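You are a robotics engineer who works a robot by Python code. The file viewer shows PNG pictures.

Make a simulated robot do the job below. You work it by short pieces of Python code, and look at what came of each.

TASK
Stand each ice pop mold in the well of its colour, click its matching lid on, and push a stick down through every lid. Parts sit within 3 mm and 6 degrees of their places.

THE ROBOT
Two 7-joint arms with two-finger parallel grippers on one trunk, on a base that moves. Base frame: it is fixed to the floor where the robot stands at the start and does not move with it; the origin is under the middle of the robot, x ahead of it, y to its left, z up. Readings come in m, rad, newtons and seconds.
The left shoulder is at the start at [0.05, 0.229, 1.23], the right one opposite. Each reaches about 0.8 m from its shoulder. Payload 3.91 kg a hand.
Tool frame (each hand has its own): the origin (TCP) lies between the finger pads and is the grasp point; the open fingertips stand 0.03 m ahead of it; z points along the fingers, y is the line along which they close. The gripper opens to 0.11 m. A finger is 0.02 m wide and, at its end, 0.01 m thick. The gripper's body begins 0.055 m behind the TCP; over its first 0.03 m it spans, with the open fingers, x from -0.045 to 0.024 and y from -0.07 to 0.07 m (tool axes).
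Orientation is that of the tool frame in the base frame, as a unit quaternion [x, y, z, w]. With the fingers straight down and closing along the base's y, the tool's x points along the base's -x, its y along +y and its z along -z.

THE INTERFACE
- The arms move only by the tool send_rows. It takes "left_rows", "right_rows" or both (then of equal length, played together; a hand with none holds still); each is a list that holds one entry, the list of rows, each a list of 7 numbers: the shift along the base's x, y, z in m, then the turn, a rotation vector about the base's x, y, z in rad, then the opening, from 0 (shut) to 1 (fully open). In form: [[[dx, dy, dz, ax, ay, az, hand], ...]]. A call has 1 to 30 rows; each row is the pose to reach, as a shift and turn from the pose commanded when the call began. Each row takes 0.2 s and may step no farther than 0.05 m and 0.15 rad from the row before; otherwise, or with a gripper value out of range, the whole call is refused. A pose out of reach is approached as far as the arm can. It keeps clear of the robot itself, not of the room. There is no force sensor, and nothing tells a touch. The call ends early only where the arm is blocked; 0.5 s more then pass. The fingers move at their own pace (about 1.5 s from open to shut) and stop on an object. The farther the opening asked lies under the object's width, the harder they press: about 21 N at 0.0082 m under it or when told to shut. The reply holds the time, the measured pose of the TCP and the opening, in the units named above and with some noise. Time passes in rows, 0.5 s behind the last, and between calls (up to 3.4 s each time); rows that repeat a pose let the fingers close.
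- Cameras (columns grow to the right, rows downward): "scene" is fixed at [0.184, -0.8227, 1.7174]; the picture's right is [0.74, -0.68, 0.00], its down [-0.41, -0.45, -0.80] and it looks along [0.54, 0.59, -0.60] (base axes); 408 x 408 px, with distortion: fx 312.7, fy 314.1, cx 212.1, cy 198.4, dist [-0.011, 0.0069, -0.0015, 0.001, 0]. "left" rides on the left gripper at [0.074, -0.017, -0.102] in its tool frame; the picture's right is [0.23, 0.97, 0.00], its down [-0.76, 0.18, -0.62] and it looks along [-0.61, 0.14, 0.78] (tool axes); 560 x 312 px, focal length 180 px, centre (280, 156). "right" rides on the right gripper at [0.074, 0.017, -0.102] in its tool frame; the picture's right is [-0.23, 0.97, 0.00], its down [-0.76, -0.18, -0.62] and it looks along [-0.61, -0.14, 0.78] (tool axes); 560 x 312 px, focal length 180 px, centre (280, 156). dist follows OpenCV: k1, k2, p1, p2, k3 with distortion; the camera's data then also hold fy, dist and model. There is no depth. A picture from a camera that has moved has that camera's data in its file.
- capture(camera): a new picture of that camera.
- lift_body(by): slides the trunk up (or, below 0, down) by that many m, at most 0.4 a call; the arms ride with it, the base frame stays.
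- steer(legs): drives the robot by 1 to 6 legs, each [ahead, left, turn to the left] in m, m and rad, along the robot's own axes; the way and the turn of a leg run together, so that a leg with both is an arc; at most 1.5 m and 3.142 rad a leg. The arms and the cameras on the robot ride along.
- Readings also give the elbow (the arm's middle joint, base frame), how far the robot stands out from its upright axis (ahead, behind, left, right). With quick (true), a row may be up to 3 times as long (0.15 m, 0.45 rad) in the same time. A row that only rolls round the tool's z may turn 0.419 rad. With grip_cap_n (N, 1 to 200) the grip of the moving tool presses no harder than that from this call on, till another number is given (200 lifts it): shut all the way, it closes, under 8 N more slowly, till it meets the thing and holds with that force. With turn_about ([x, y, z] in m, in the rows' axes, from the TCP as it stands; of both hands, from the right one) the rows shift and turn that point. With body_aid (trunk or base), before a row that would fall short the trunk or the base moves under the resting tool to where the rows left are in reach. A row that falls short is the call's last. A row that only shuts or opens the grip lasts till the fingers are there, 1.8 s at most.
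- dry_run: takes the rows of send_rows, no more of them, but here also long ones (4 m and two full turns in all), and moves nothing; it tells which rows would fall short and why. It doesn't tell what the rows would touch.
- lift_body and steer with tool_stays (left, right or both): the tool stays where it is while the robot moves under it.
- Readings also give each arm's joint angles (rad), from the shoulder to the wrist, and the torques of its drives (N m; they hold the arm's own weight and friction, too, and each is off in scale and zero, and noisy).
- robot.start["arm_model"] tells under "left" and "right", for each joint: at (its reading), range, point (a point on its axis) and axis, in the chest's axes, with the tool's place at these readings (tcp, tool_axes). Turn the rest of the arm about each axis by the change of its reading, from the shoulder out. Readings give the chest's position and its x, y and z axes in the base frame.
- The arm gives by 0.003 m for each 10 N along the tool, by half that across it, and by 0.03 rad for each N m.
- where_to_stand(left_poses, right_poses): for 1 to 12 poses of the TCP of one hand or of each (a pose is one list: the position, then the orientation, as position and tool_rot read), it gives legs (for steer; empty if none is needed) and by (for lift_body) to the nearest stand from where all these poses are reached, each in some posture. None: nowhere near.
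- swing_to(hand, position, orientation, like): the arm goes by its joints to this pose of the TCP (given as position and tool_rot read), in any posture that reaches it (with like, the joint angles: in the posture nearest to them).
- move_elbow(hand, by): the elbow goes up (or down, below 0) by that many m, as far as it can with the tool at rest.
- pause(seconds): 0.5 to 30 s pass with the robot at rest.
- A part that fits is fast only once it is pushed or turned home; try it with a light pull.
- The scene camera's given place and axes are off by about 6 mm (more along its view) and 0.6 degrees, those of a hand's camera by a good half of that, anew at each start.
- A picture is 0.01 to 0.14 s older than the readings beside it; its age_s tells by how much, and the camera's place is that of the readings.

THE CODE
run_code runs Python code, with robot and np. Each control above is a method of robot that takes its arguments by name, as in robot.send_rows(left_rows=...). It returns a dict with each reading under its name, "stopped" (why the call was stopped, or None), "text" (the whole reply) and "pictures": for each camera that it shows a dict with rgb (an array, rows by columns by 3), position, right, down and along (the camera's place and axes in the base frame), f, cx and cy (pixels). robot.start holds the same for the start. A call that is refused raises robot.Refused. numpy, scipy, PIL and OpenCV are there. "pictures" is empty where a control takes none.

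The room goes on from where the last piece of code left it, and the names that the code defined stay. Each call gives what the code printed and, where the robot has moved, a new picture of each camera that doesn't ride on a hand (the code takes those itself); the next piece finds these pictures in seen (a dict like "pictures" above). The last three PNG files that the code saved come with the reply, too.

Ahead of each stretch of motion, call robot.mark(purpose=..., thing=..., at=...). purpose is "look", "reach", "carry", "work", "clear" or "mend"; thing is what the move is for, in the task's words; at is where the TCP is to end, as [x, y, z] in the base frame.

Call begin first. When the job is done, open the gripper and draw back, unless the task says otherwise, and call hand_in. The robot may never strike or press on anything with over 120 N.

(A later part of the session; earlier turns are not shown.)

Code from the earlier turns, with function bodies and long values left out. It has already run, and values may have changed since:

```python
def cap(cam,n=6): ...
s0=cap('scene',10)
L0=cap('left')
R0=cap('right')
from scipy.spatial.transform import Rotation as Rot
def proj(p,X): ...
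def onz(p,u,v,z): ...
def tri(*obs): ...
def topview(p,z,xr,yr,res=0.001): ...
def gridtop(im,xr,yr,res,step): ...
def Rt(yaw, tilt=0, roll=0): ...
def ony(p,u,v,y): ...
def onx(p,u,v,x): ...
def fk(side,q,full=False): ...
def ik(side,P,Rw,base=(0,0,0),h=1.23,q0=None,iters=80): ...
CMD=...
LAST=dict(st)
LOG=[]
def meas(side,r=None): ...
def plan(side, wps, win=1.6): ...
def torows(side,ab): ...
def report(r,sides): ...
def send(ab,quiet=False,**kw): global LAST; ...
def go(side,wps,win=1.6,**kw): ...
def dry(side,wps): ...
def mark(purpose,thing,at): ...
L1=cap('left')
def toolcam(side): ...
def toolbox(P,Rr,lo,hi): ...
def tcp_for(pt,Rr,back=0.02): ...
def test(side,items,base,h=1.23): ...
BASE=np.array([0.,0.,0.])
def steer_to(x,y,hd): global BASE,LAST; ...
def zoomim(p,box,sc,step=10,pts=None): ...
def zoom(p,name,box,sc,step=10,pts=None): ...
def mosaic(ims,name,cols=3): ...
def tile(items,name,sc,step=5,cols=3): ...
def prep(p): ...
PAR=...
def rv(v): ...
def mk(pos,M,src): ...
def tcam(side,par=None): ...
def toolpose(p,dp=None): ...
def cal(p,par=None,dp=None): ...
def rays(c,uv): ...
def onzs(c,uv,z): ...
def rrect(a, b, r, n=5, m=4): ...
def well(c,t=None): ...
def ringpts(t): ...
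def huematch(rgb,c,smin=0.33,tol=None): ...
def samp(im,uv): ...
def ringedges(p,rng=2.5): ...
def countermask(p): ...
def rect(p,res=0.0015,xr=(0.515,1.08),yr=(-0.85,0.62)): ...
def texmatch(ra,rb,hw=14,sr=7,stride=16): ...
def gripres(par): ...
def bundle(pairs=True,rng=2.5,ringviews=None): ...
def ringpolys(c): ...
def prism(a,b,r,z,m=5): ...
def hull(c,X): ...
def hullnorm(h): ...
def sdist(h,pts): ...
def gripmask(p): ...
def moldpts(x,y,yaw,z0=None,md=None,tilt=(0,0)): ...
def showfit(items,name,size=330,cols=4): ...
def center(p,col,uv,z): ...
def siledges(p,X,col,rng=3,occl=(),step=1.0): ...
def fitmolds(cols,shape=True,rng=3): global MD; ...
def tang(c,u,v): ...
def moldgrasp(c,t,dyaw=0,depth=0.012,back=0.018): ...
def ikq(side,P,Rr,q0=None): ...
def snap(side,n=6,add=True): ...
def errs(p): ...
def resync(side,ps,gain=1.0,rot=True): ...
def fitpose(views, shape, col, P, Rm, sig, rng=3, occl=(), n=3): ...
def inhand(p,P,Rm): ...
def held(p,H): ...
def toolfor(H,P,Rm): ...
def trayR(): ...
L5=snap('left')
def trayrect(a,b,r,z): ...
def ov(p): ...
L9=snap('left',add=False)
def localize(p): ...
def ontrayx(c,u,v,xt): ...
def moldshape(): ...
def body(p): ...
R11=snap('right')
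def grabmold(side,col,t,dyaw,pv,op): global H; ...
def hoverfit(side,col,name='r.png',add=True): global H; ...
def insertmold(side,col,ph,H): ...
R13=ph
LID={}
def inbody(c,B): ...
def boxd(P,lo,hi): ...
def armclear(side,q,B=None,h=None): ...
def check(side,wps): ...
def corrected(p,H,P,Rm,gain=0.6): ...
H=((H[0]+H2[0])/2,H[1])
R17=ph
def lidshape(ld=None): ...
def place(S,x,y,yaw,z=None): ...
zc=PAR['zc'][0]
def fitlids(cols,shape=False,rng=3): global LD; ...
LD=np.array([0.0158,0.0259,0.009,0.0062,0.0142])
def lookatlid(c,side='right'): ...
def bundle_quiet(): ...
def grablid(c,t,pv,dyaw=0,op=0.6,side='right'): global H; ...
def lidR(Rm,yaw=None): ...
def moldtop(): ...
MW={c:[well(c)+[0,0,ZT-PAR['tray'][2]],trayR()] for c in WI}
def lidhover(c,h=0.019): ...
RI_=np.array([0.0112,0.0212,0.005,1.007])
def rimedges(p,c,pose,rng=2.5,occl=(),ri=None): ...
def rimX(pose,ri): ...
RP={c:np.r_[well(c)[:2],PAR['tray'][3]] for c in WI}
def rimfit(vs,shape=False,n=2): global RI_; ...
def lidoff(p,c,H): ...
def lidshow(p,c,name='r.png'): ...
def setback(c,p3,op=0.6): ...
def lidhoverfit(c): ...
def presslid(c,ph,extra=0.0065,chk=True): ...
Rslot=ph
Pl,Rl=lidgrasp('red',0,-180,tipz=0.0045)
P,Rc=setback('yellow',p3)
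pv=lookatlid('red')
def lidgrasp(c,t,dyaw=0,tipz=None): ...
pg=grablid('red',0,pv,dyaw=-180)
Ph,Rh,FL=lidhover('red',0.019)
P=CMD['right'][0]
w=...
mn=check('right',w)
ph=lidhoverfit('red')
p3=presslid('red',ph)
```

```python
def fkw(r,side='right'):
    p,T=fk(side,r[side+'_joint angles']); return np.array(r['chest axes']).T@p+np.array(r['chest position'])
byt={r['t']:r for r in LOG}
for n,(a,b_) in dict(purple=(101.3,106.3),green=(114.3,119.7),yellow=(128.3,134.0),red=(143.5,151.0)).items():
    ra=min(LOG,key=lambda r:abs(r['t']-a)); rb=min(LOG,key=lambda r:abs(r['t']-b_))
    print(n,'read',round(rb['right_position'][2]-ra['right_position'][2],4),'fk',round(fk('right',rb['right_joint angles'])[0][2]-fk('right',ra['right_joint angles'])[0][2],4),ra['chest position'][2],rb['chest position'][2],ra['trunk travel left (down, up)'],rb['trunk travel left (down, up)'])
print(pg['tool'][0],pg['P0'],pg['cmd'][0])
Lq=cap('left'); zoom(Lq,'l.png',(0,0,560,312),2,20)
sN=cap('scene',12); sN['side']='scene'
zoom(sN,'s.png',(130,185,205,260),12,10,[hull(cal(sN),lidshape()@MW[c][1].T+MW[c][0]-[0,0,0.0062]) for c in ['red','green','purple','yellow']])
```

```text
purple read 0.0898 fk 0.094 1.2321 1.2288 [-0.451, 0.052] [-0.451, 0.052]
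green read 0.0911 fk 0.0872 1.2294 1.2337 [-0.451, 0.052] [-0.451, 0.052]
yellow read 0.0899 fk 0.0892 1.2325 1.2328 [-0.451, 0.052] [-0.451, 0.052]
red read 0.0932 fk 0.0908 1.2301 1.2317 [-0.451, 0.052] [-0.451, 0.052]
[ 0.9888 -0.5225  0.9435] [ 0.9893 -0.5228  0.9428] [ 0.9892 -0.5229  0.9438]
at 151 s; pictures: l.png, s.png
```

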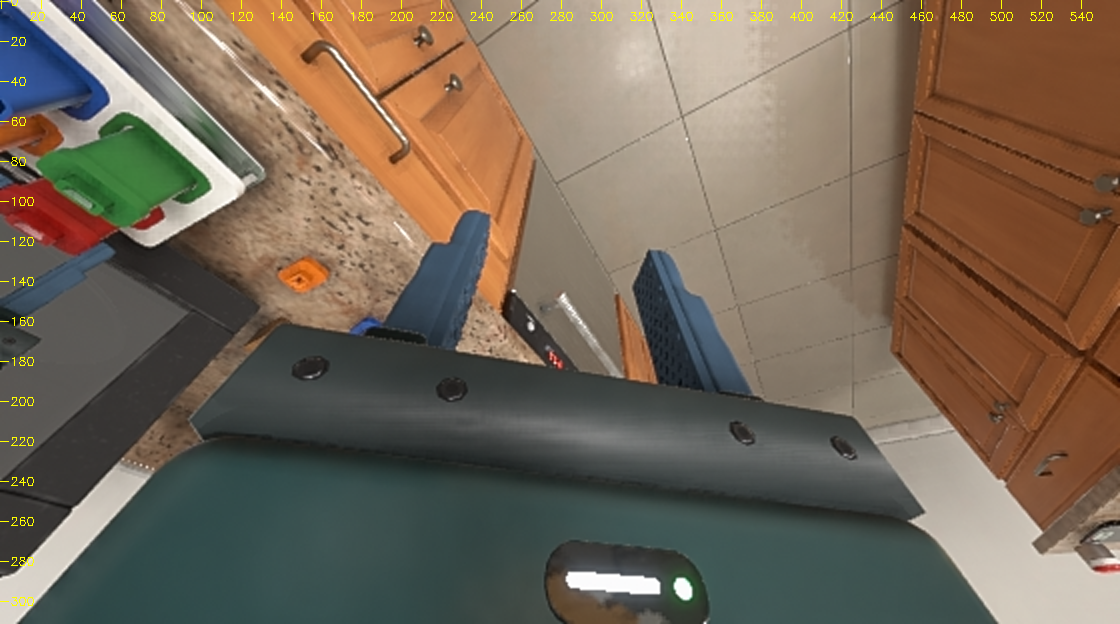

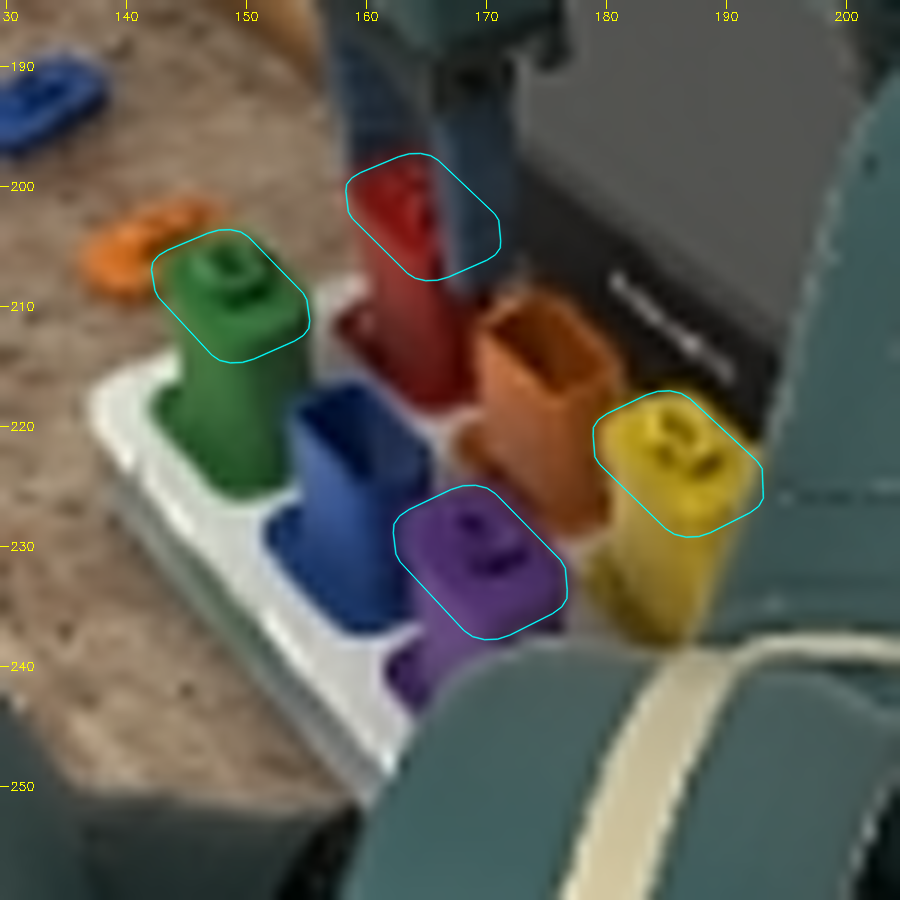

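```python
Lq=snap('left',10,add=False); localize(Lq); pr=snap('right',10,add=False); localize(pr)
def seated(c,dz=0): return lidshape()@MW[c][1].T+MW[c][0]+[0,0,-0.0062+dz]
cq=cal(Lq)
def topring(c): return prism(LD[0],LD[1],LD[2],LD[4]-0.0062)@MW[c][1].T+MW[c][0]
def botring(c): return prism(LD[0],LD[1],LD[2],0)@MW[c][1].T+MW[c][0]
tile([(Lq,(0,65,90,135)),(Lq,(0,65,90,135),[proj(cq,f(c)) for c in ['red','green'] for f in (topring,botring)])],'t.png',8,10,2)
Pm,Rm=held(pr,H); print(lidoff(pr,'red',H))
Pm2,Rm2,ED,X=fitpose([Lq,pr],lidshape(),'red',Pm,Rm,[.002,.002,.002,.02,.02,.02],rng=2); print((Pm2-MW['red'][0])*1000)
Pm3,Rm3,ED3,X3=fitpose([Lq,pr],lidshape(),'green',MW['green'][0]-[0,0,.0062],MW['green'][1],[.002,.002,.002,.02,.02,.02],rng=2); print((Pm3-MW['green'][0])*1000)
showfit([(Lq,[X],ED[0]),(pr,[X],ED[1]),(Lq,[X3],ED3[0]),(pr,[X3],ED3[1])],'t2.png',400,4)
```

```text
localize n 57 dp [-0.13  0.03  0.27 -0.17 -0.11  0.26] rms px 0.14
  localize n 48 dp [ 0.14  0.41 -0.32 -0.05 -0.05 -0.33] rms px 0.24
lid - mouth mm [-0.3  0.4 -4.8] deg [ 0.2 -0.  -0.4]
(array([-0.342 ,  0.3824, -4.7621]), array([ 0.1764, -0.0212, -0.3649]))
  fit d(mm) [-1.05  0.57 -0.84] deg [ 0.08  0.3  -0.25] n [45, 63] med px 0.19
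[ 0.6882 -0.2584 -5.5994]
  fit d(mm) [ 0.78 -0.34  0.42] deg [-0.33  0.43 -0.36] n [95, 160] med px 0.23
[ 0.7501 -0.4028 -5.7774]
at 151 s; pictures: t.png, t2.png
```

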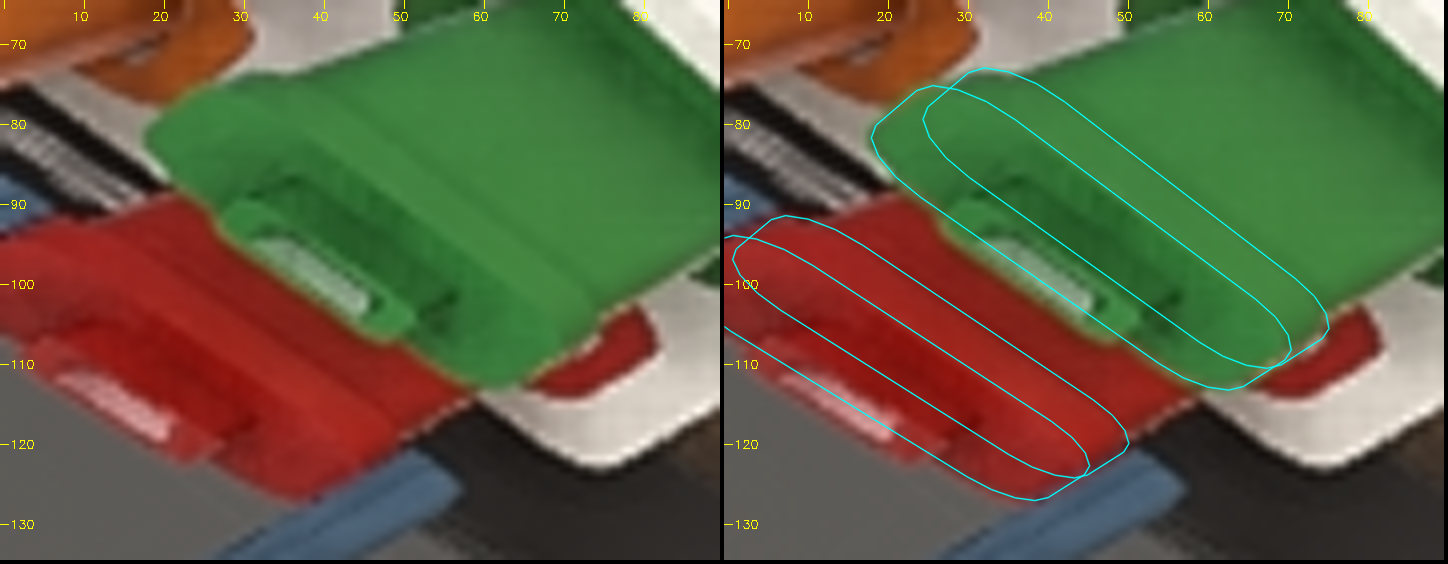

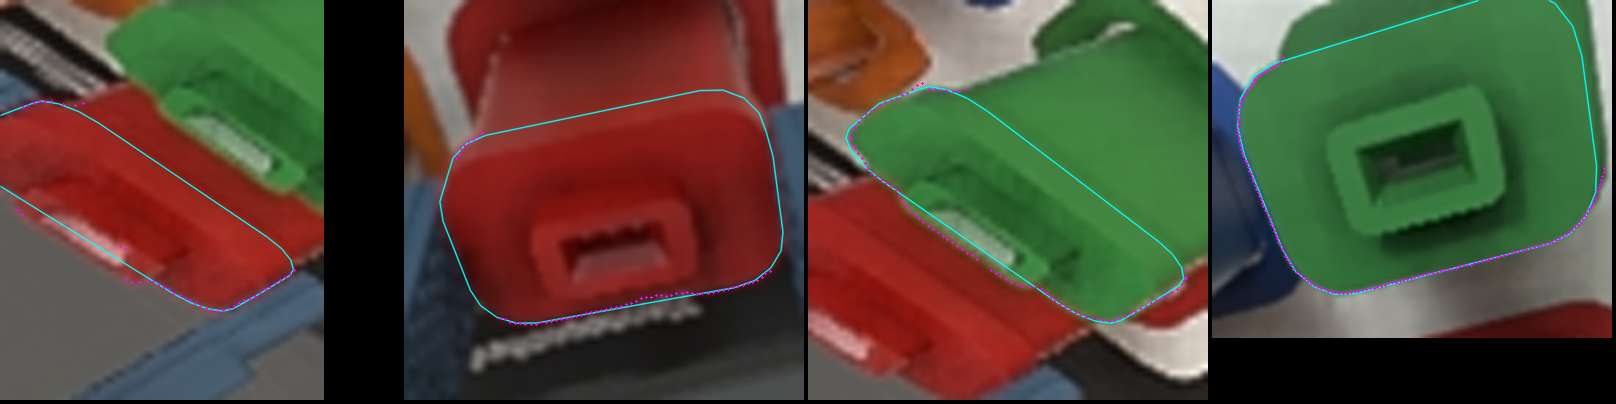

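```python
H=(H[0]+[0,0,0.0012],H[1])
P,Rc,_=CMD['right']
go('right',[(P+[0,0,0.0085+0.0065],Rc,None,0.008)],win=1.0)
p3=snap('right',add=False); localize(p3); lidoff(p3,'red',H); Lq2=snap('left',add=False)
tile([(pr,(220,55,340,175)),(p3,(220,55,340,175))],'t.png',5.5,10,2)
tile([(Lq,(0,65,90,135)),(Lq2,(0,65,90,135))],'t2.png',7,10,2)
```

```text
right t 151.9 pos [ 0.6738 -0.0408  1.0412] err mm [ 1.3  1.4 -1.6] rot err deg [-0.12  0.15 -0.15] grip 0.051 q [1.663, 0.059, -1.754, 0.965, -1.389, 1.478, -1.499] elbow [0.6494, -0.3371, 1.2584]
  localize n 50 dp [-1.13  0.26  0.81 -0.11  0.1  -0.07] rms px 0.14
lid - mouth mm [-0.1  0.6  0.8] deg [-0.1  0.  -0.3]
at 152 s; pictures: scene, t.png, t2.png
```

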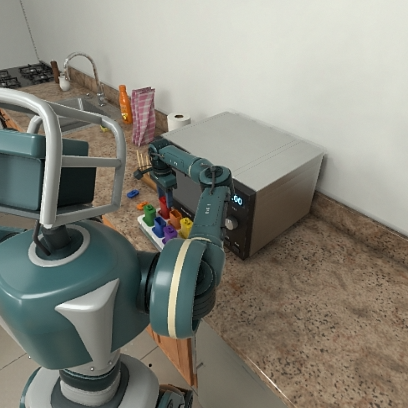

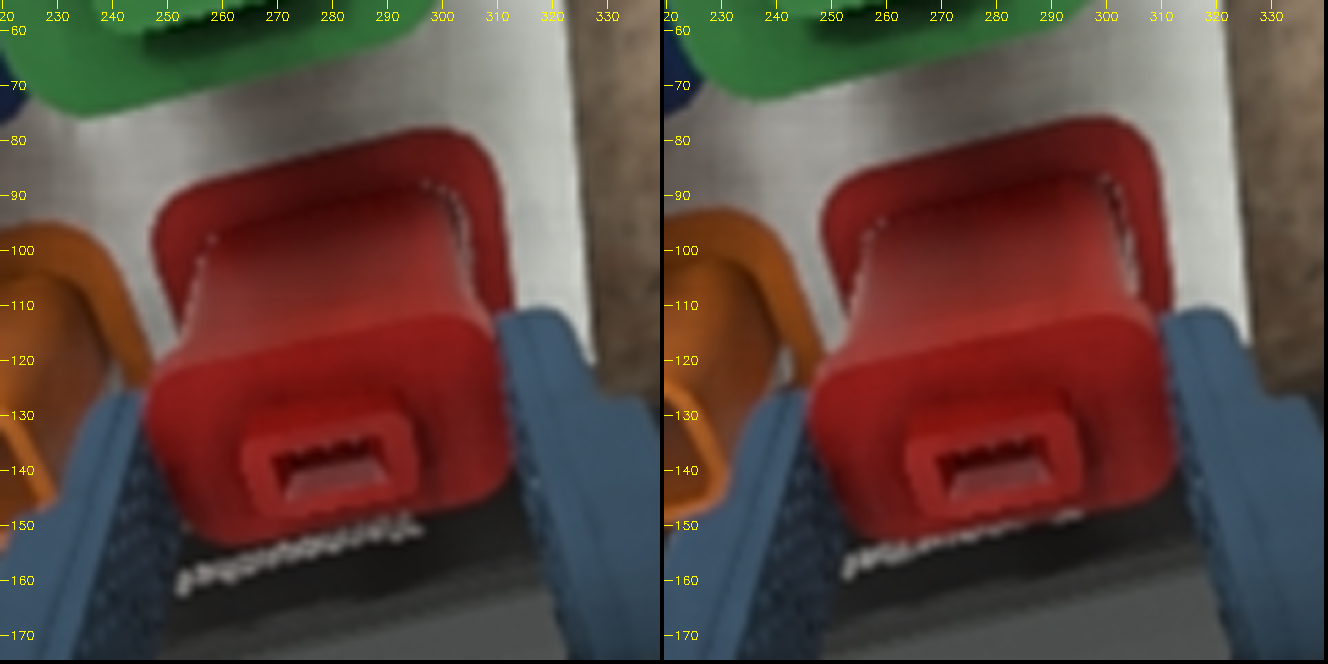

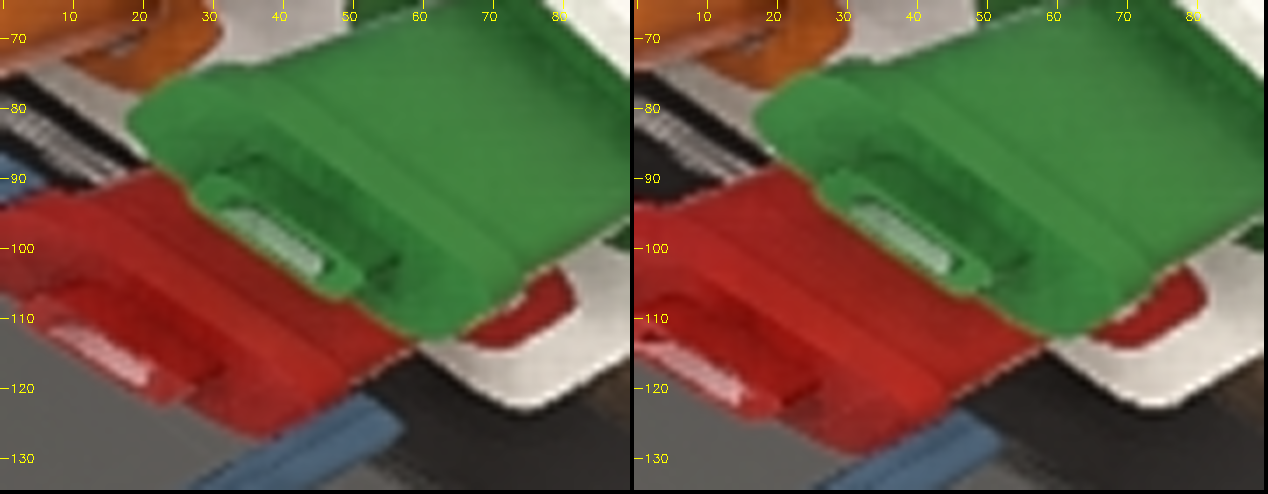

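```python
def test2(side,items,base,h):
    for n,pt,yaw,t in items:
        Rr=Rt(yaw,t); q,e,el=ik(side,tcp_for(pt,Rr,0.025),Rr,base,h)
        print('  ',n,'err %.4f'%e,np.round(q,2),'elbow',np.round(el,2),armclear(side,q,np.array(base),h))
SI=[('ol',(0.655,0.104,.92),-92,15),('bl',(0.668,0.206,.92),-82,15),('ow',(0.666,-0.111,1.03),-5,15),('bw',(0.60,-0.105,1.03),-5,15),
('s6',(0.788,0.156,1.03),-90,12),('s1',(0.788,0.327,1.03),-90,12),('s1up',(0.788,0.327,1.08),-90,12),('mid',(0.66,0.12,1.15),-92,12),
('Y',(0.66,-0.183,1.14),-95,12),('Y',(0.66,-0.183,1.03),-95,12),('R',(0.673,-0.04,1.14),-95,12),('R',(0.673,-0.04,1.03),-95,12),('G',(0.607,-0.034,1.14),-95,12),('P',(0.594,-0.177,1.14),-95,12)]
for b_,h in [((0.21,0.24,0.0),1.28)]:
    print(b_,h); test2('right',SI,b_,h)
c=cal(Rslot); W=well('purple')
for u,v in [(240,44),(266,37),(269.5,50.5),(245,57),(232,41),(273,32),(277,54),(240,63)]:
    print(np.round((onz(c,u,v,1.0228)-W)@trayR()*1000,1))
zoom(R13,'r.png',(300,0,400,130),8,10,[proj(cal(R13),rimX(RP[c],np.r_[RI_[:3],z])) for c in ['red','orange'] for z in (0.925,0.96)])
```

```text
(0.21, 0.24, 0.0) 1.28
   ol err 0.0000 [ 1.15  0.45 -1.5   1.62 -2.05  1.72 -0.37] elbow [ 0.52 -0.11  1.16] {'elbow': 0.15, 'fore': 0.056, 'wrist': 0.042, 'cam': 0.104, 'housing': 0.033}
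   bl err 0.0000 [ 1.19  0.15 -1.54  1.38 -2.06  1.71 -0.47] elbow [ 0.55 -0.02  1.16] {'elbow': 0.132, 'fore': 0.091, 'wrist': 0.106, 'cam': 0.203, 'housing': 0.094}
   ow err 0.0001 [ 1.13  1.26 -1.19  1.96 -1.89  1.39 -2.36] elbow [ 0.36 -0.28  1.24] {'elbow': 0.283, 'fore': 0.095, 'wrist': 0.063, 'cam': 0.167, 'housing': 0.057}
   bw err 0.0001 [ 1.08  1.44 -1.21  2.22 -1.9   1.34 -2.26] elbow [ 0.32 -0.29  1.26] {'elbow': 0.337, 'fore': 0.159, 'wrist': 0.129, 'cam': 0.233, 'housing': 0.118}
   s6 err 0.0001 [ 1.43  0.11 -1.42  0.94 -1.91  1.74 -0.77] elbow [ 0.57 -0.    1.24] {'elbow': 0.128, 'fore': 0.013, 'wrist': 0.026, 'cam': 0.133, 'housing': 0.024}
   s1 err 0.0323 [ 1.5  -0.36 -1.57  0.46 -1.77  1.62 -0.75] elbow [0.54 0.14 1.26] {'elbow': 0.157, 'fore': 0.126, 'wrist': 0.174, 'cam': 0.281, 'housing': 0.173}
   s1up err 0.0315 [ 1.59 -0.36 -1.57  0.46 -1.7   1.68 -0.76] elbow [0.54 0.14 1.29] {'elbow': 0.158, 'fore': 0.14, 'wrist': 0.176, 'cam': 0.282, 'housing': 0.173}
   mid err 0.0000 [ 1.63  0.45 -1.39  1.68 -1.56  1.97 -0.32] elbow [ 0.55 -0.11  1.3 ] {'elbow': 0.152, 'fore': 0.139, 'wrist': 0.081, 'cam': 0.128, 'housing': 0.046}
   Y err 0.0000 [ 1.48  1.16 -1.23  1.68 -1.77  1.95 -1.02] elbow [ 0.4  -0.27  1.27] {'elbow': 0.242, 'fore': 0.128, 'wrist': 0.066, 'cam': 0.057, 'housing': 0.03}
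   Y err 0.0000 [ 1.26  1.17 -1.29  1.7  -1.87  1.69 -0.98] elbow [ 0.39 -0.27  1.24] {'elbow': 0.254, 'fore': 0.046, 'wrist': 0.029, 'cam': 0.029, 'housing': 0.022}
   R err 0.0002 [ 1.56  0.86 -1.34  1.75 -1.66  1.97 -0.63] elbow [ 0.48 -0.21  1.28] {'elbow': 0.177, 'fore': 0.122, 'wrist': 0.057, 'cam': 0.049, 'housing': 0.02}
   R err 0.0000 [ 1.31  0.87 -1.35  1.76 -1.86  1.79 -0.63] elbow [ 0.47 -0.21  1.23] {'elbow': 0.178, 'fore': 0.035, 'wrist': 0.016, 'cam': 0.016, 'housing': 0.011}
   G err 0.0000 [ 1.58  0.98 -1.35  2.02 -1.56  1.97 -0.45] elbow [ 0.45 -0.24  1.29] {'elbow': 0.202, 'fore': 0.158, 'wrist': 0.107, 'cam': 0.099, 'housing': 0.079}
   P err 0.0000 [ 1.45  1.34 -1.2   1.96 -1.67  1.95 -0.91] elbow [ 0.35 -0.29  1.28] {'elbow': 0.294, 'fore': 0.167, 'wrist': 0.118, 'cam': 0.11, 'housing': 0.09}
[-3.9 -7.6 63. ]
[-3.9  7.7 63. ]
[ 3.5  7.7 63. ]
[ 3.6 -7.5 63. ]
[ -6.4 -11.3  63. ]
[-5.4 12.1 63. ]
[ 6.5 11.6 63. ]
[  6.4 -11.8  63. ]
at 152 s; pictures: r.png
```

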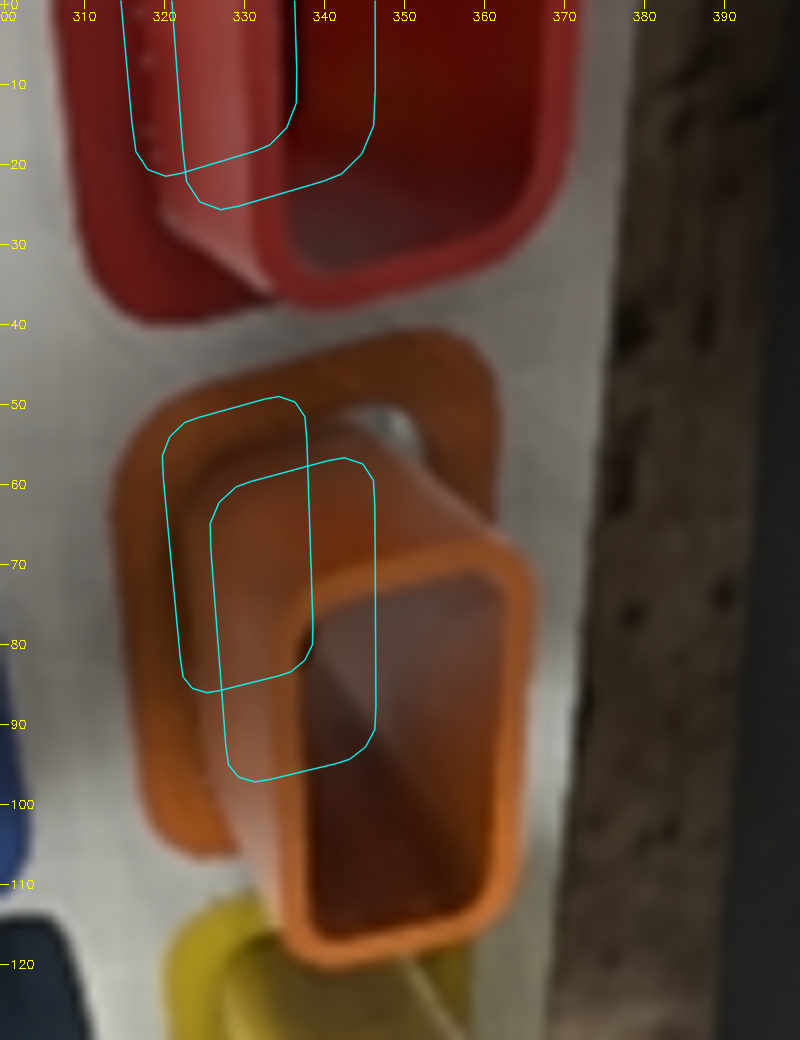

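```python
print('window corner',tri((cal(L9),199,41.5),(cal(R11),381,96),(cal(L1),89,68.5)), tri((cal(R17),365,117.5),(cal(L5),352,138),(cal(L1),209,97)))
print('door corner',tri((cal(R17),386,82),(cal(L5),375,123),(cal(L1),230.5,84)))
for b_,h in [((0.21,0.32,np.radians(8)),1.28)]:
    print(b_,h); test2('right',SI,b_,h)
```

```text
window corner (array([ 0.7453, -0.2091,  0.9716]), array([0.0007, 0.0019, 0.0025])) (array([0.7399, 0.0624, 0.9758]), array([0.0012, 0.0066, 0.0053]))
door corner (array([0.74  , 0.106 , 0.9277]), array([0.0006, 0.0006, 0.0007]))
(0.21, 0.32, np.float64(0.13962634015954636)) 1.28
   ol err 0.0001 [ 1.08  0.88 -1.44  1.84 -2.05  1.65 -0.42] elbow [ 0.51 -0.1   1.18] {'elbow': 0.169, 'fore': 0.056, 'wrist': 0.042, 'cam': 0.104, 'housing': 0.033}
   bl err 0.0002 [ 1.13  0.58 -1.48  1.71 -2.07  1.7  -0.44] elbow [ 0.56 -0.02  1.17] {'elbow': 0.123, 'fore': 0.088, 'wrist': 0.106, 'cam': 0.203, 'housing': 0.094}
   ow err 0.0000 [ 1.09  1.65 -1.26  1.92 -1.73  1.18 -2.6 ] elbow [ 0.33 -0.21  1.29] {'elbow': 0.327, 'fore': 0.095, 'wrist': 0.063, 'cam': 0.167, 'housing': 0.057}
   bw err 0.0002 [ 1.09  1.86 -1.34  2.15 -1.74  1.09 -2.55] elbow [ 0.28 -0.21  1.32] {'elbow': 0.392, 'fore': 0.159, 'wrist': 0.129, 'cam': 0.233, 'housing': 0.118}
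   s6 err 0.0000 [ 1.37  0.57 -1.36  1.31 -1.9   1.78 -0.73] elbow [ 0.58 -0.01  1.23] {'elbow': 0.118, 'fore': 0.008, 'wrist': 0.026, 'cam': 0.133, 'housing': 0.024}
   s1 err 0.0002 [ 1.43  0.08 -1.42  0.9  -1.89  1.76 -0.64] elbow [0.6  0.14 1.24] {'elbow': 0.103, 'fore': 0.095, 'wrist': 0.197, 'cam': 0.304, 'housing': 0.195}
   s1up err 0.0001 [ 1.52  0.08 -1.41  0.91 -1.83  1.83 -0.64] elbow [0.6  0.14 1.27] {'elbow': 0.103, 'fore': 0.106, 'wrist': 0.198, 'cam': 0.304, 'housing': 0.195}
   mid err 0.0000 [ 1.64  0.9  -1.4   1.91 -1.53  1.97 -0.39] elbow [ 0.53 -0.1   1.3 ] {'elbow': 0.166, 'fore': 0.141, 'wrist': 0.081, 'cam': 0.128, 'housing': 0.046}
   Y err 0.0002 [ 1.43  1.49 -1.2   1.63 -1.77  1.87 -1.26] elbow [ 0.38 -0.2   1.28] {'elbow': 0.27, 'fore': 0.128, 'wrist': 0.066, 'cam': 0.057, 'housing': 0.03}
   Y err 0.0000 [ 1.19  1.51 -1.3   1.65 -1.8   1.55 -1.2 ] elbow [ 0.37 -0.2   1.27] {'elbow': 0.283, 'fore': 0.046, 'wrist': 0.029, 'cam': 0.029, 'housing': 0.022}
   R err 0.0001 [ 1.49  1.26 -1.25  1.83 -1.69  1.96 -0.82] elbow [ 0.44 -0.17  1.28] {'elbow': 0.212, 'fore': 0.122, 'wrist': 0.057, 'cam': 0.049, 'housing': 0.02}
   R err 0.0001 [ 1.24  1.28 -1.31  1.85 -1.82  1.69 -0.79] elbow [ 0.43 -0.17  1.25] {'elbow': 0.221, 'fore': 0.035, 'wrist': 0.016, 'cam': 0.016, 'housing': 0.011}
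   G err 0.0001 [ 1.49  1.42 -1.24  2.1  -1.59  1.96 -0.7 ] elbow [ 0.4  -0.19  1.28] {'elbow': 0.25, 'fore': 0.158, 'wrist': 0.107, 'cam': 0.099, 'housing': 0.08}
   P err 0.0000 [ 1.4   1.7  -1.2   1.88 -1.68  1.84 -1.2 ] elbow [ 0.31 -0.21  1.29] {'elbow': 0.333, 'fore': 0.167, 'wrist': 0.118, 'cam': 0.11, 'housing': 0.09}
at 152 s; pictures: none, as the robot has not moved
```

```python
P,Rc=setback('red',p3)
go('right',[(P+[0,0,0.032],Rc,0.6,0.025),([0.63,-0.035,1.075],Rt(-25,8),0.64,0.035)],quiet=True)
mark('reach','orange lid',lidgrasp('orange',15,-180)[0])
z0=LAST['chest position'][2]
r=robot.lift_body(by=0.048); LAST=r; LOG.append({k:v for k,v in r.items() if k!='pictures'}); print(r['chest position'],r['right_position'],r['stopped'],r['trunk travel left (down, up)'])
def steer_stay(x,y,hd):
    global LAST,BASE
    b0=BASE.copy(); th=np.radians(hd)-b0[2]
    d=Rot.from_euler('z',-b0[2]).apply([x-b0[0],y-b0[1],0])[:2]
    s,c=np.sin(th)/th,(1-np.cos(th))/th; d=np.linalg.solve([[s,-c],[c,s]],d)
    r=robot.steer(legs=[[float(d[0]),float(d[1]),float(th)]],tool_stays='right'); LAST=r; LOG.append({k:v for k,v in r.items() if k!='pictures'})
    print(r['text']); cp=np.array(r['chest position']); ca=np.array(r['chest axes']); BASE=np.array([cp[0],cp[1],np.arctan2(ca[0][1],ca[0][0])])
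    for s in CMD: CMD[s]=[*meas(s),CMD[s][2]]
steer_stay(0.21,0.32,8)
R20=snap('right'); localize(R20); L20=snap('left',add=False)
zoom(R20,'r.png',(0,0,560,312),2.4,20,ringpolys(cal(R20))); zoom(L20,'l.png',(0,0,560,312),2,20)
```

```text
[0.2233, -0.3796, 1.2807] [0.6297, -0.0334, 1.1226] None [-0.499, 0.004]
t: 163.5
left_position: [0.3058, 0.1019, 1.1827]
left_tool_rot: [-0.403, 0.914, 0.015, 0.037]
left_grip_width: 0.0627
left_joint angles: [2.171, 1.34, -1.848, 2.138, -1.36, 1.712, -2.176]
left_joint torques: [9.05, -6.44, 7.4, -1.96, -0.33, -0.17, -0.08]
left_elbow: [0.0003, 0.1131, 1.3134]
right_position: [0.6294, -0.0363, 1.1077]
right_tool_rot: [0.217, 0.974, -0.02, 0.067]
right_grip_width: 0.07
right_joint angles: [1.772, -0.024, -1.803, 1.063, -1.393, 1.548, -0.988]
right_joint torques: [30.09, 0.39, 9.43, -2.66, -0.23, -0.17, -0.07]
right_elbow: [0.626, -0.3242, 1.3229]
trunk travel left (down, up): [-0.495, 0.008]
robot x, y, heading: [0.2248, -0.3796, 0.658]
stands out: [0.589, 0.295, 0.592, 0.295]
chest position: [0.2234, -0.3794, 1.2657]
chest axes: [[0.7907, 0.6123, -0.0006], [-0.6123, 0.7907, -0.0002], [0.0003, 0.0005, 1.0]]
stopped in leg 1: the robot was blocked; the commanded pose is now the measured one
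  localize n 67 dp [-0.2   0.67 -1.73  0.49 -0.01 -0.19] rms px 0.18
at 163 s; pictures: scene, r.png, l.png
```

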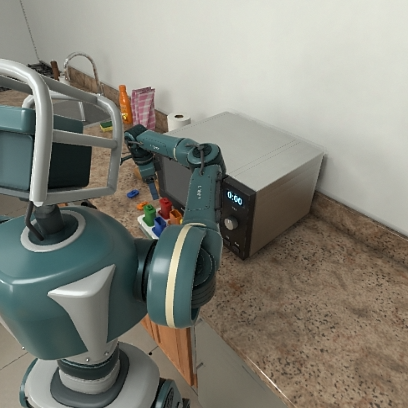

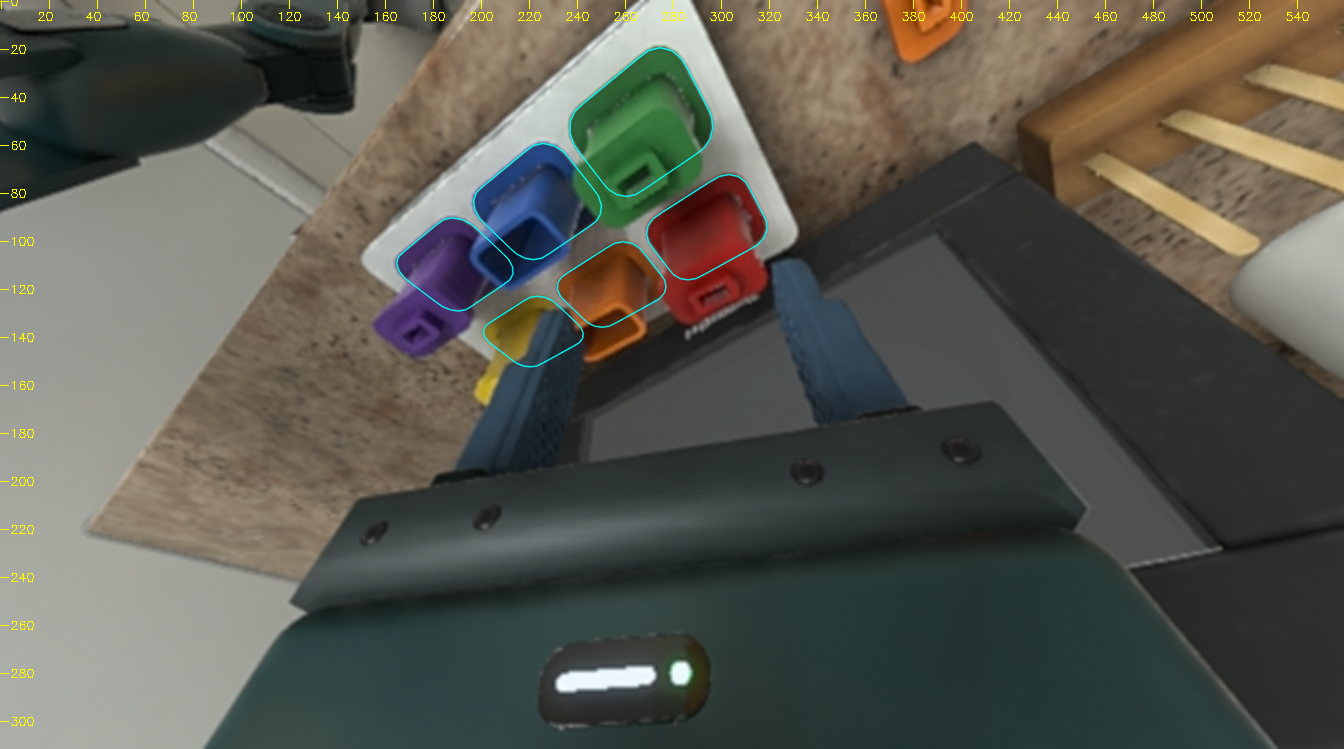

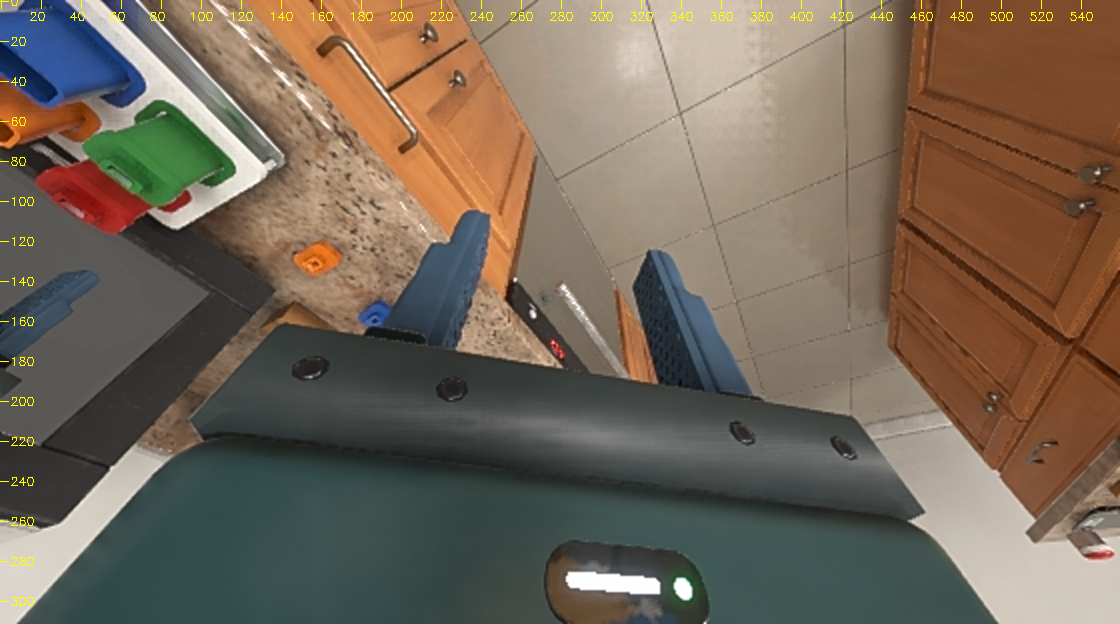

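```python
for r in LOG: print(r['t'],r['chest position'],r['robot x, y, heading'],r['trunk travel left (down, up)'],r['stands out'],r['stopped']) if (r['t']>40 and r['t']<82) or r['t']>140 else None
zoom(R20,'r.png',(0,0,200,110),6.5,10)
sN=cap('scene',10); sN['side']='scene'; zoom(sN,'s.png',(0,290,260,408),5,10)
```

```text
42.5 [0.2366, -0.0493, 1.2324] [0.2338, -0.0506, -0.168] [-0.449, 0.054] [0.504, 0.295, 0.591, 0.551] None
44.0 [0.2365, -0.0493, 1.2324] [0.2338, -0.0506, -0.168] [-0.449, 0.054] [0.505, 0.295, 0.591, 0.55] None
44.7 [0.2366, -0.0493, 1.2324] [0.2338, -0.0506, -0.168] [-0.449, 0.054] [0.505, 0.295, 0.591, 0.55] None
47.5 [0.2372, -0.0502, 1.2302] [0.2338, -0.0506, -0.168] [-0.449, 0.054] [0.424, 0.295, 0.592, 0.334] None
49.0 [0.2372, -0.0502, 1.2302] [0.2338, -0.0506, -0.168] [-0.449, 0.054] [0.426, 0.295, 0.592, 0.337] None
49.7 [0.2372, -0.0502, 1.2302] [0.2338, -0.0506, -0.168] [-0.449, 0.054] [0.426, 0.295, 0.592, 0.337] None
52.8 [0.2372, -0.0502, 1.2302] [0.2338, -0.0506, -0.168] [-0.449, 0.054] [0.402, 0.295, 0.592, 0.602] None
71.1 [0.2241, -0.3811, 1.2319] [0.2214, -0.3801, 0.66] [-0.451, 0.052] [0.402, 0.295, 0.592, 0.602] stopped in leg 1: the robot was blocked; the commanded pose is now the measured one
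72.9 [0.2241, -0.3812, 1.2319] [0.2214, -0.3801, 0.66] [-0.451, 0.052] [0.461, 0.295, 0.592, 0.594] None
74.2 [0.2241, -0.3811, 1.2319] [0.2214, -0.3801, 0.66] [-0.451, 0.052] [0.46, 0.295, 0.592, 0.594] None
75.4 [0.2241, -0.3811, 1.2319] [0.2214, -0.3801, 0.66] [-0.451, 0.052] [0.46, 0.295, 0.592, 0.594] None
78.7 [0.2241, -0.3811, 1.2315] [0.2214, -0.3802, 0.66] [-0.451, 0.052] [0.459, 0.295, 0.592, 0.38] None
80.2 [0.224, -0.3814, 1.2316] [0.2214, -0.3802, 0.66] [-0.451, 0.052] [0.458, 0.295, 0.591, 0.382] None
81.0 [0.2241, -0.3812, 1.2315] [0.2214, -0.3802, 0.66] [-0.451, 0.052] [0.457, 0.295, 0.591, 0.382] None
141.3 [0.2238, -0.3808, 1.2301] [0.2214, -0.3801, 0.66] [-0.451, 0.052] [0.613, 0.295, 0.592, 0.638] None
142.4 [0.2238, -0.3808, 1.2301] [0.2214, -0.3801, 0.66] [-0.451, 0.052] [0.616, 0.295, 0.592, 0.643] None
143.5 [0.2238, -0.3808, 1.2301] [0.2214, -0.3801, 0.66] [-0.451, 0.052] [0.616, 0.295, 0.592, 0.643] None
149.0 [0.2247, -0.3805, 1.2312] [0.2215, -0.3802, 0.66] [-0.451, 0.052] [0.619, 0.295, 0.592, 0.295] None
150.0 [0.2247, -0.3805, 1.2312] [0.2215, -0.3802, 0.66] [-0.451, 0.052] [0.62, 0.295, 0.592, 0.296] None
151.0 [0.2227, -0.3816, 1.2317] [0.2214, -0.3802, 0.66] [-0.451, 0.052] [0.618, 0.295, 0.591, 0.296] None
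151.9 [0.2238, -0.3798, 1.2314] [0.2214, -0.3802, 0.66] [-0.451, 0.052] [0.619, 0.295, 0.592, 0.296] None
152.7 [0.2238, -0.3797, 1.2315] [0.2214, -0.3802, 0.66] [-0.451, 0.052] [0.62, 0.295, 0.592, 0.296] None
153.4 [0.2238, -0.3798, 1.2315] [0.2214, -0.3802, 0.66] [-0.451, 0.052] [0.618, 0.295, 0.592, 0.298] None
154.9 [0.2239, -0.3799, 1.2315] [0.2214, -0.3802, 0.66] [-0.451, 0.052] [0.59, 0.295, 0.591, 0.295] None
156.1 [0.2233, -0.3796, 1.2807] [0.2214, -0.3802, 0.66] [-0.499, 0.004] [0.59, 0.295, 0.591, 0.295] None
163.5 [0.2234, -0.3794, 1.2657] [0.2248, -0.3796, 0.658] [-0.495, 0.008] [0.589, 0.295, 0.592, 0.295] stopped in leg 1: the robot was blocked; the commanded pose is now the measured one
at 163 s; pictures: r.png, s.png
```

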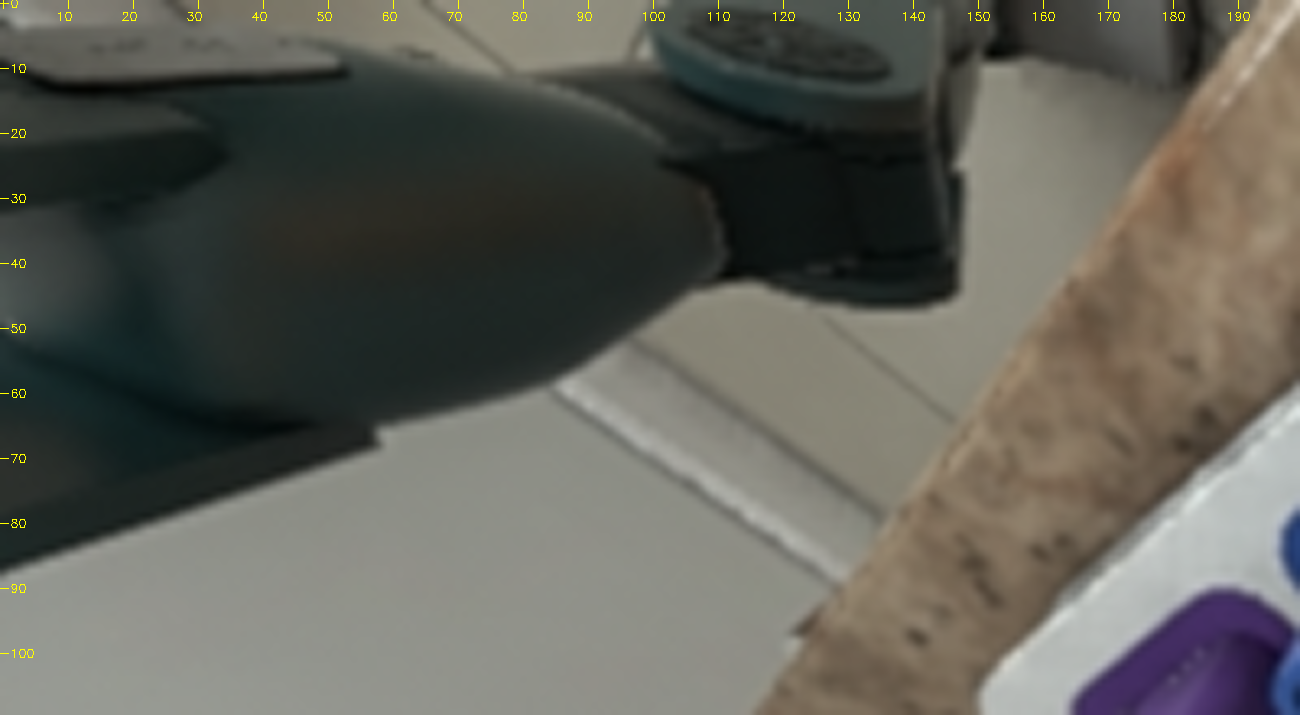

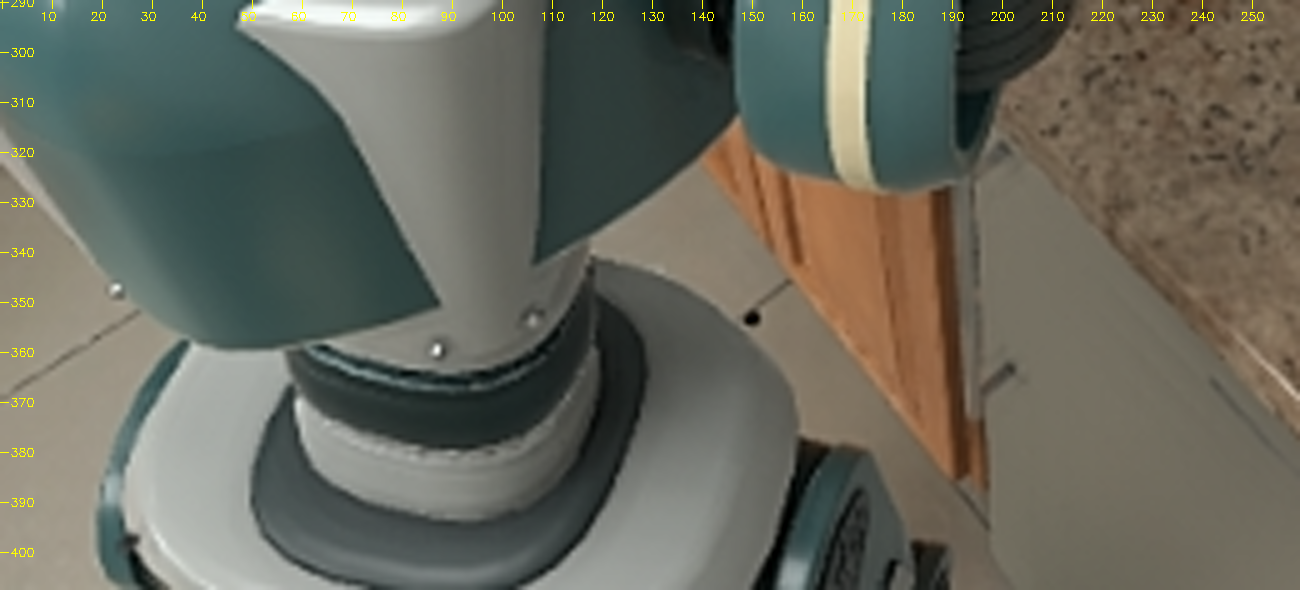

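```python
c=cal(R20)
print('toe',[onz(c,u,v,0.015) for u,v in [(183,12),(160,8),(186,3)]])
print('knee',[onz(c,u,v,0.5) for u,v in [(147,44),(144,10)]])
c0=cal(s0)
print('cabinet door bottom',[onx(c0,u,v,0.545) for u,v in [(192,385),(155,343),(196,392),(200,405)]])
print(tri((c0,192,385),(cal(L0),200,41)))
print('knee scene',onz(c0,189,399,0.5), 'hip',onz(c0,172,380,0.85),'dot',onz(c0,150,353,0.9))
for r in LOG[:3]: print(r['t'],r['stands out'])
r=robot.where_to_stand(right_poses=[[0.785,0.33,1.05]+list(Rt(-90,12).as_quat()),[0.66,-0.183,1.05]+list(Rt(-95,12).as_quat())]); print(r['text'])
```

```text
toe [array([ 0.3979, -0.4557,  0.015 ]), array([ 0.3178, -0.5316,  0.015 ]), array([ 0.3876, -0.4114,  0.015 ])]
knee [array([ 0.4351, -0.4328,  0.5   ]), array([ 0.3885, -0.3473,  0.5   ])]
cabinet door bottom [array([ 0.545 , -0.3062,  0.1524]), array([0.545 , 0.0078, 0.094 ]), array([ 0.545 , -0.3341,  0.1283]), array([ 0.545 , -0.3597,  0.0281])]
(array([ 0.5539, -0.2866,  0.0933]), array([0.0046, 0.0046]))
knee scene [ 0.428  -0.4494  0.5   ] hip [ 0.3535 -0.4924  0.85  ] dot [ 0.341  -0.4184  0.9   ]
1.6 [0.474, 0.295, 0.543, 0.509]
3.1 [0.455, 0.295, 0.596, 0.51]
5.2 [0.455, 0.295, 0.595, 0.51]
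legs: [[0.375, 0.525, 0.0]]
by: 0.0
at 163 s; pictures: scene
```

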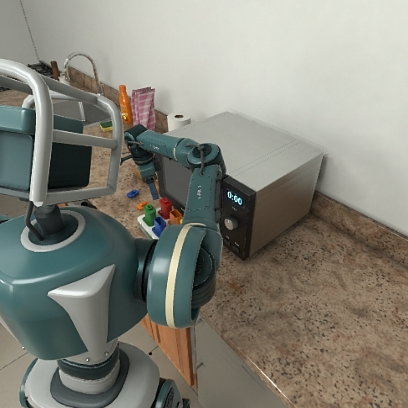

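```python
cl0,cr0,cl1=cal(L0),cal(R0),cal(L1); c20=cal(L20)
print('oven handle',tri((cl0,349,103.5),(cr0,505,43),(c20,281,143)))
print('oven knob',tri((cl0,420,140),(cl1,494,40),(c20,266,156)))
print('drawer handle',tri((cl0,201,80),(cr0,341,95),(c20,168,20)))
print('counter edge',[onz(cal(R20),u,v,zc) for u,v in [(183,14),(140,73),(90,148)]])
print('opposite cabinet',[onz(c20,u,v,0.1) for u,v in [(457,20),(450,110),(445,170)]])
for b_,h in [((0.185,0.33,np.radians(14)),1.275)]:
    print(b_,h); test2('right',SI,b_,h)
```

```text
oven handle (array([0.5123, 0.4463, 0.6795]), array([0.0016, 0.0015, 0.0028]))
oven knob (array([ 0.1991, -0.0945,  1.508 ]), array([0.0386, 0.0198, 0.0584]))
drawer handle (array([ 0.5132, -0.0462,  0.7935]), array([0.0019, 0.0004, 0.0023]))
counter edge [array([ 0.5187, -0.0976,  0.9095]), array([ 0.5176, -0.2159,  0.9095]), array([ 0.5214, -0.4663,  0.9095])]
opposite cabinet [array([-0.4471,  0.5689,  0.1   ]), array([-0.4488,  1.1523,  0.1   ]), array([-0.4483,  1.8553,  0.1   ])]
(0.185, 0.33, np.float64(0.24434609527920614)) 1.275
   ol err 0.0001 [ 1.07  1.03 -1.42  1.85 -2.01  1.61 -0.44] elbow [ 0.5  -0.09  1.19] {'elbow': 0.178, 'fore': 0.056, 'wrist': 0.042, 'cam': 0.104, 'housing': 0.033}
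   bl err 0.0001 [ 1.12  0.74 -1.45  1.74 -2.05  1.68 -0.46] elbow [ 0.55 -0.01  1.17] {'elbow': 0.13, 'fore': 0.09, 'wrist': 0.106, 'cam': 0.203, 'housing': 0.094}
   ow err 0.0000 [ 1.12  1.77 -1.32  1.87 -1.66  1.13 -2.67] elbow [ 0.33 -0.19  1.3 ] {'elbow': 0.336, 'fore': 0.094, 'wrist': 0.063, 'cam': 0.167, 'housing': 0.057}
   bw err 0.0000 [ 1.15  1.98 -1.41  2.1  -1.68  1.06 -2.63] elbow [ 0.27 -0.19  1.32] {'elbow': 0.401, 'fore': 0.159, 'wrist': 0.129, 'cam': 0.233, 'housing': 0.118}
   s6 err 0.0000 [ 1.36  0.72 -1.33  1.32 -1.9   1.78 -0.77] elbow [ 0.57 -0.01  1.23] {'elbow': 0.125, 'fore': 0.01, 'wrist': 0.026, 'cam': 0.133, 'housing': 0.024}
   s1 err 0.0001 [ 1.43  0.24 -1.39  0.96 -1.89  1.77 -0.64] elbow [0.6  0.14 1.23] {'elbow': 0.103, 'fore': 0.095, 'wrist': 0.197, 'cam': 0.304, 'housing': 0.195}
   s1up err 0.0001 [ 1.51  0.24 -1.39  0.96 -1.84  1.85 -0.64] elbow [0.6  0.14 1.26] {'elbow': 0.103, 'fore': 0.105, 'wrist': 0.198, 'cam': 0.304, 'housing': 0.195}
   mid err 0.0001 [ 1.68  1.05 -1.43  1.91 -1.53  1.97 -0.44] elbow [ 0.52 -0.09  1.3 ] {'elbow': 0.178, 'fore': 0.142, 'wrist': 0.081, 'cam': 0.128, 'housing': 0.046}
   Y err 0.0001 [ 1.45  1.6  -1.21  1.56 -1.78  1.86 -1.33] elbow [ 0.37 -0.18  1.28] {'elbow': 0.275, 'fore': 0.128, 'wrist': 0.066, 'cam': 0.057, 'housing': 0.03}
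   Y err 0.0001 [ 1.21  1.62 -1.33  1.59 -1.75  1.51 -1.26] elbow [ 0.37 -0.18  1.28] {'elbow': 0.29, 'fore': 0.046, 'wrist': 0.029, 'cam': 0.029, 'housing': 0.022}
   R err 0.0000 [ 1.5   1.39 -1.25  1.8  -1.69  1.95 -0.89] elbow [ 0.43 -0.16  1.28] {'elbow': 0.225, 'fore': 0.122, 'wrist': 0.057, 'cam': 0.049, 'housing': 0.02}
   R err 0.0000 [ 1.23  1.42 -1.3   1.82 -1.79  1.66 -0.84] elbow [ 0.43 -0.16  1.26] {'elbow': 0.235, 'fore': 0.035, 'wrist': 0.016, 'cam': 0.016, 'housing': 0.011}
   G err 0.0002 [ 1.51  1.56 -1.25  2.06 -1.6   1.95 -0.77] elbow [ 0.39 -0.18  1.28] {'elbow': 0.264, 'fore': 0.158, 'wrist': 0.107, 'cam': 0.099, 'housing': 0.08}
   P err 0.0001 [ 1.43  1.82 -1.22  1.82 -1.69  1.83 -1.27] elbow [ 0.31 -0.19  1.29] {'elbow': 0.339, 'fore': 0.167, 'wrist': 0.118, 'cam': 0.11, 'housing': 0.09}
at 163 s; pictures: none, as the robot has not moved
```

```python
def steer_raw(dx,dy,dth,**kw):
    global LAST,BASE
    b0=BASE.copy(); th=np.radians(dth); d=Rot.from_euler('z',-b0[2]).apply([dx,dy,0])[:2]
    if abs(th)>1e-4:
        s,c=np.sin(th)/th,(1-np.cos(th))/th; d=np.linalg.solve([[s,-c],[c,s]],d)
    r=robot.steer(legs=[[float(d[0]),float(d[1]),float(th)]],**kw); LAST=r; LOG.append({k:v for k,v in r.items() if k!='pictures'})
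    print(r['text']); cp=np.array(r['chest position']); ca=np.array(r['chest axes']); BASE=np.array([cp[0],cp[1],np.arctan2(ca[0][1],ca[0][0])])
    for s in CMD: CMD[s]=[*meas(s),CMD[s][2]]
    return r
mark('mend','step clear of the cabinet handle',CMD['right'][0]+[-0.055,0.015,0])
r=steer_raw(-0.055,0.015,0)
```

```text
t: 165.1
left_position: [0.253, 0.1174, 1.1974]
left_tool_rot: [-0.402, 0.914, 0.018, 0.041]
left_grip_width: 0.0627
left_joint angles: [2.187, 1.335, -1.847, 2.133, -1.351, 1.719, -2.176]
left_joint torques: [6.98, -4.3, 5.14, -1.47, -0.02, 0.17, -0.03]
left_elbow: [-0.0501, 0.1307, 1.3207]
right_position: [0.5758, -0.0204, 1.1233]
right_tool_rot: [0.218, 0.974, -0.015, 0.065]
right_grip_width: 0.07
right_joint angles: [1.782, -0.024, -1.801, 1.061, -1.386, 1.552, -0.99]
right_joint torques: [21.08, -0.03, 6.05, -1.4, -0.11, 0.03, -0.09]
right_elbow: [0.5724, -0.3078, 1.3342]
trunk travel left (down, up): [-0.494, 0.009]
robot x, y, heading: [0.1686, -0.3671, 0.658]
stands out: [0.589, 0.295, 0.591, 0.295]
chest position: [0.1685, -0.3651, 1.274]
chest axes: [[0.7916, 0.611, -0.0002], [-0.611, 0.7916, 0.0003], [0.0003, -0.0001, 1.0]]
at 165 s; pictures: scene
```

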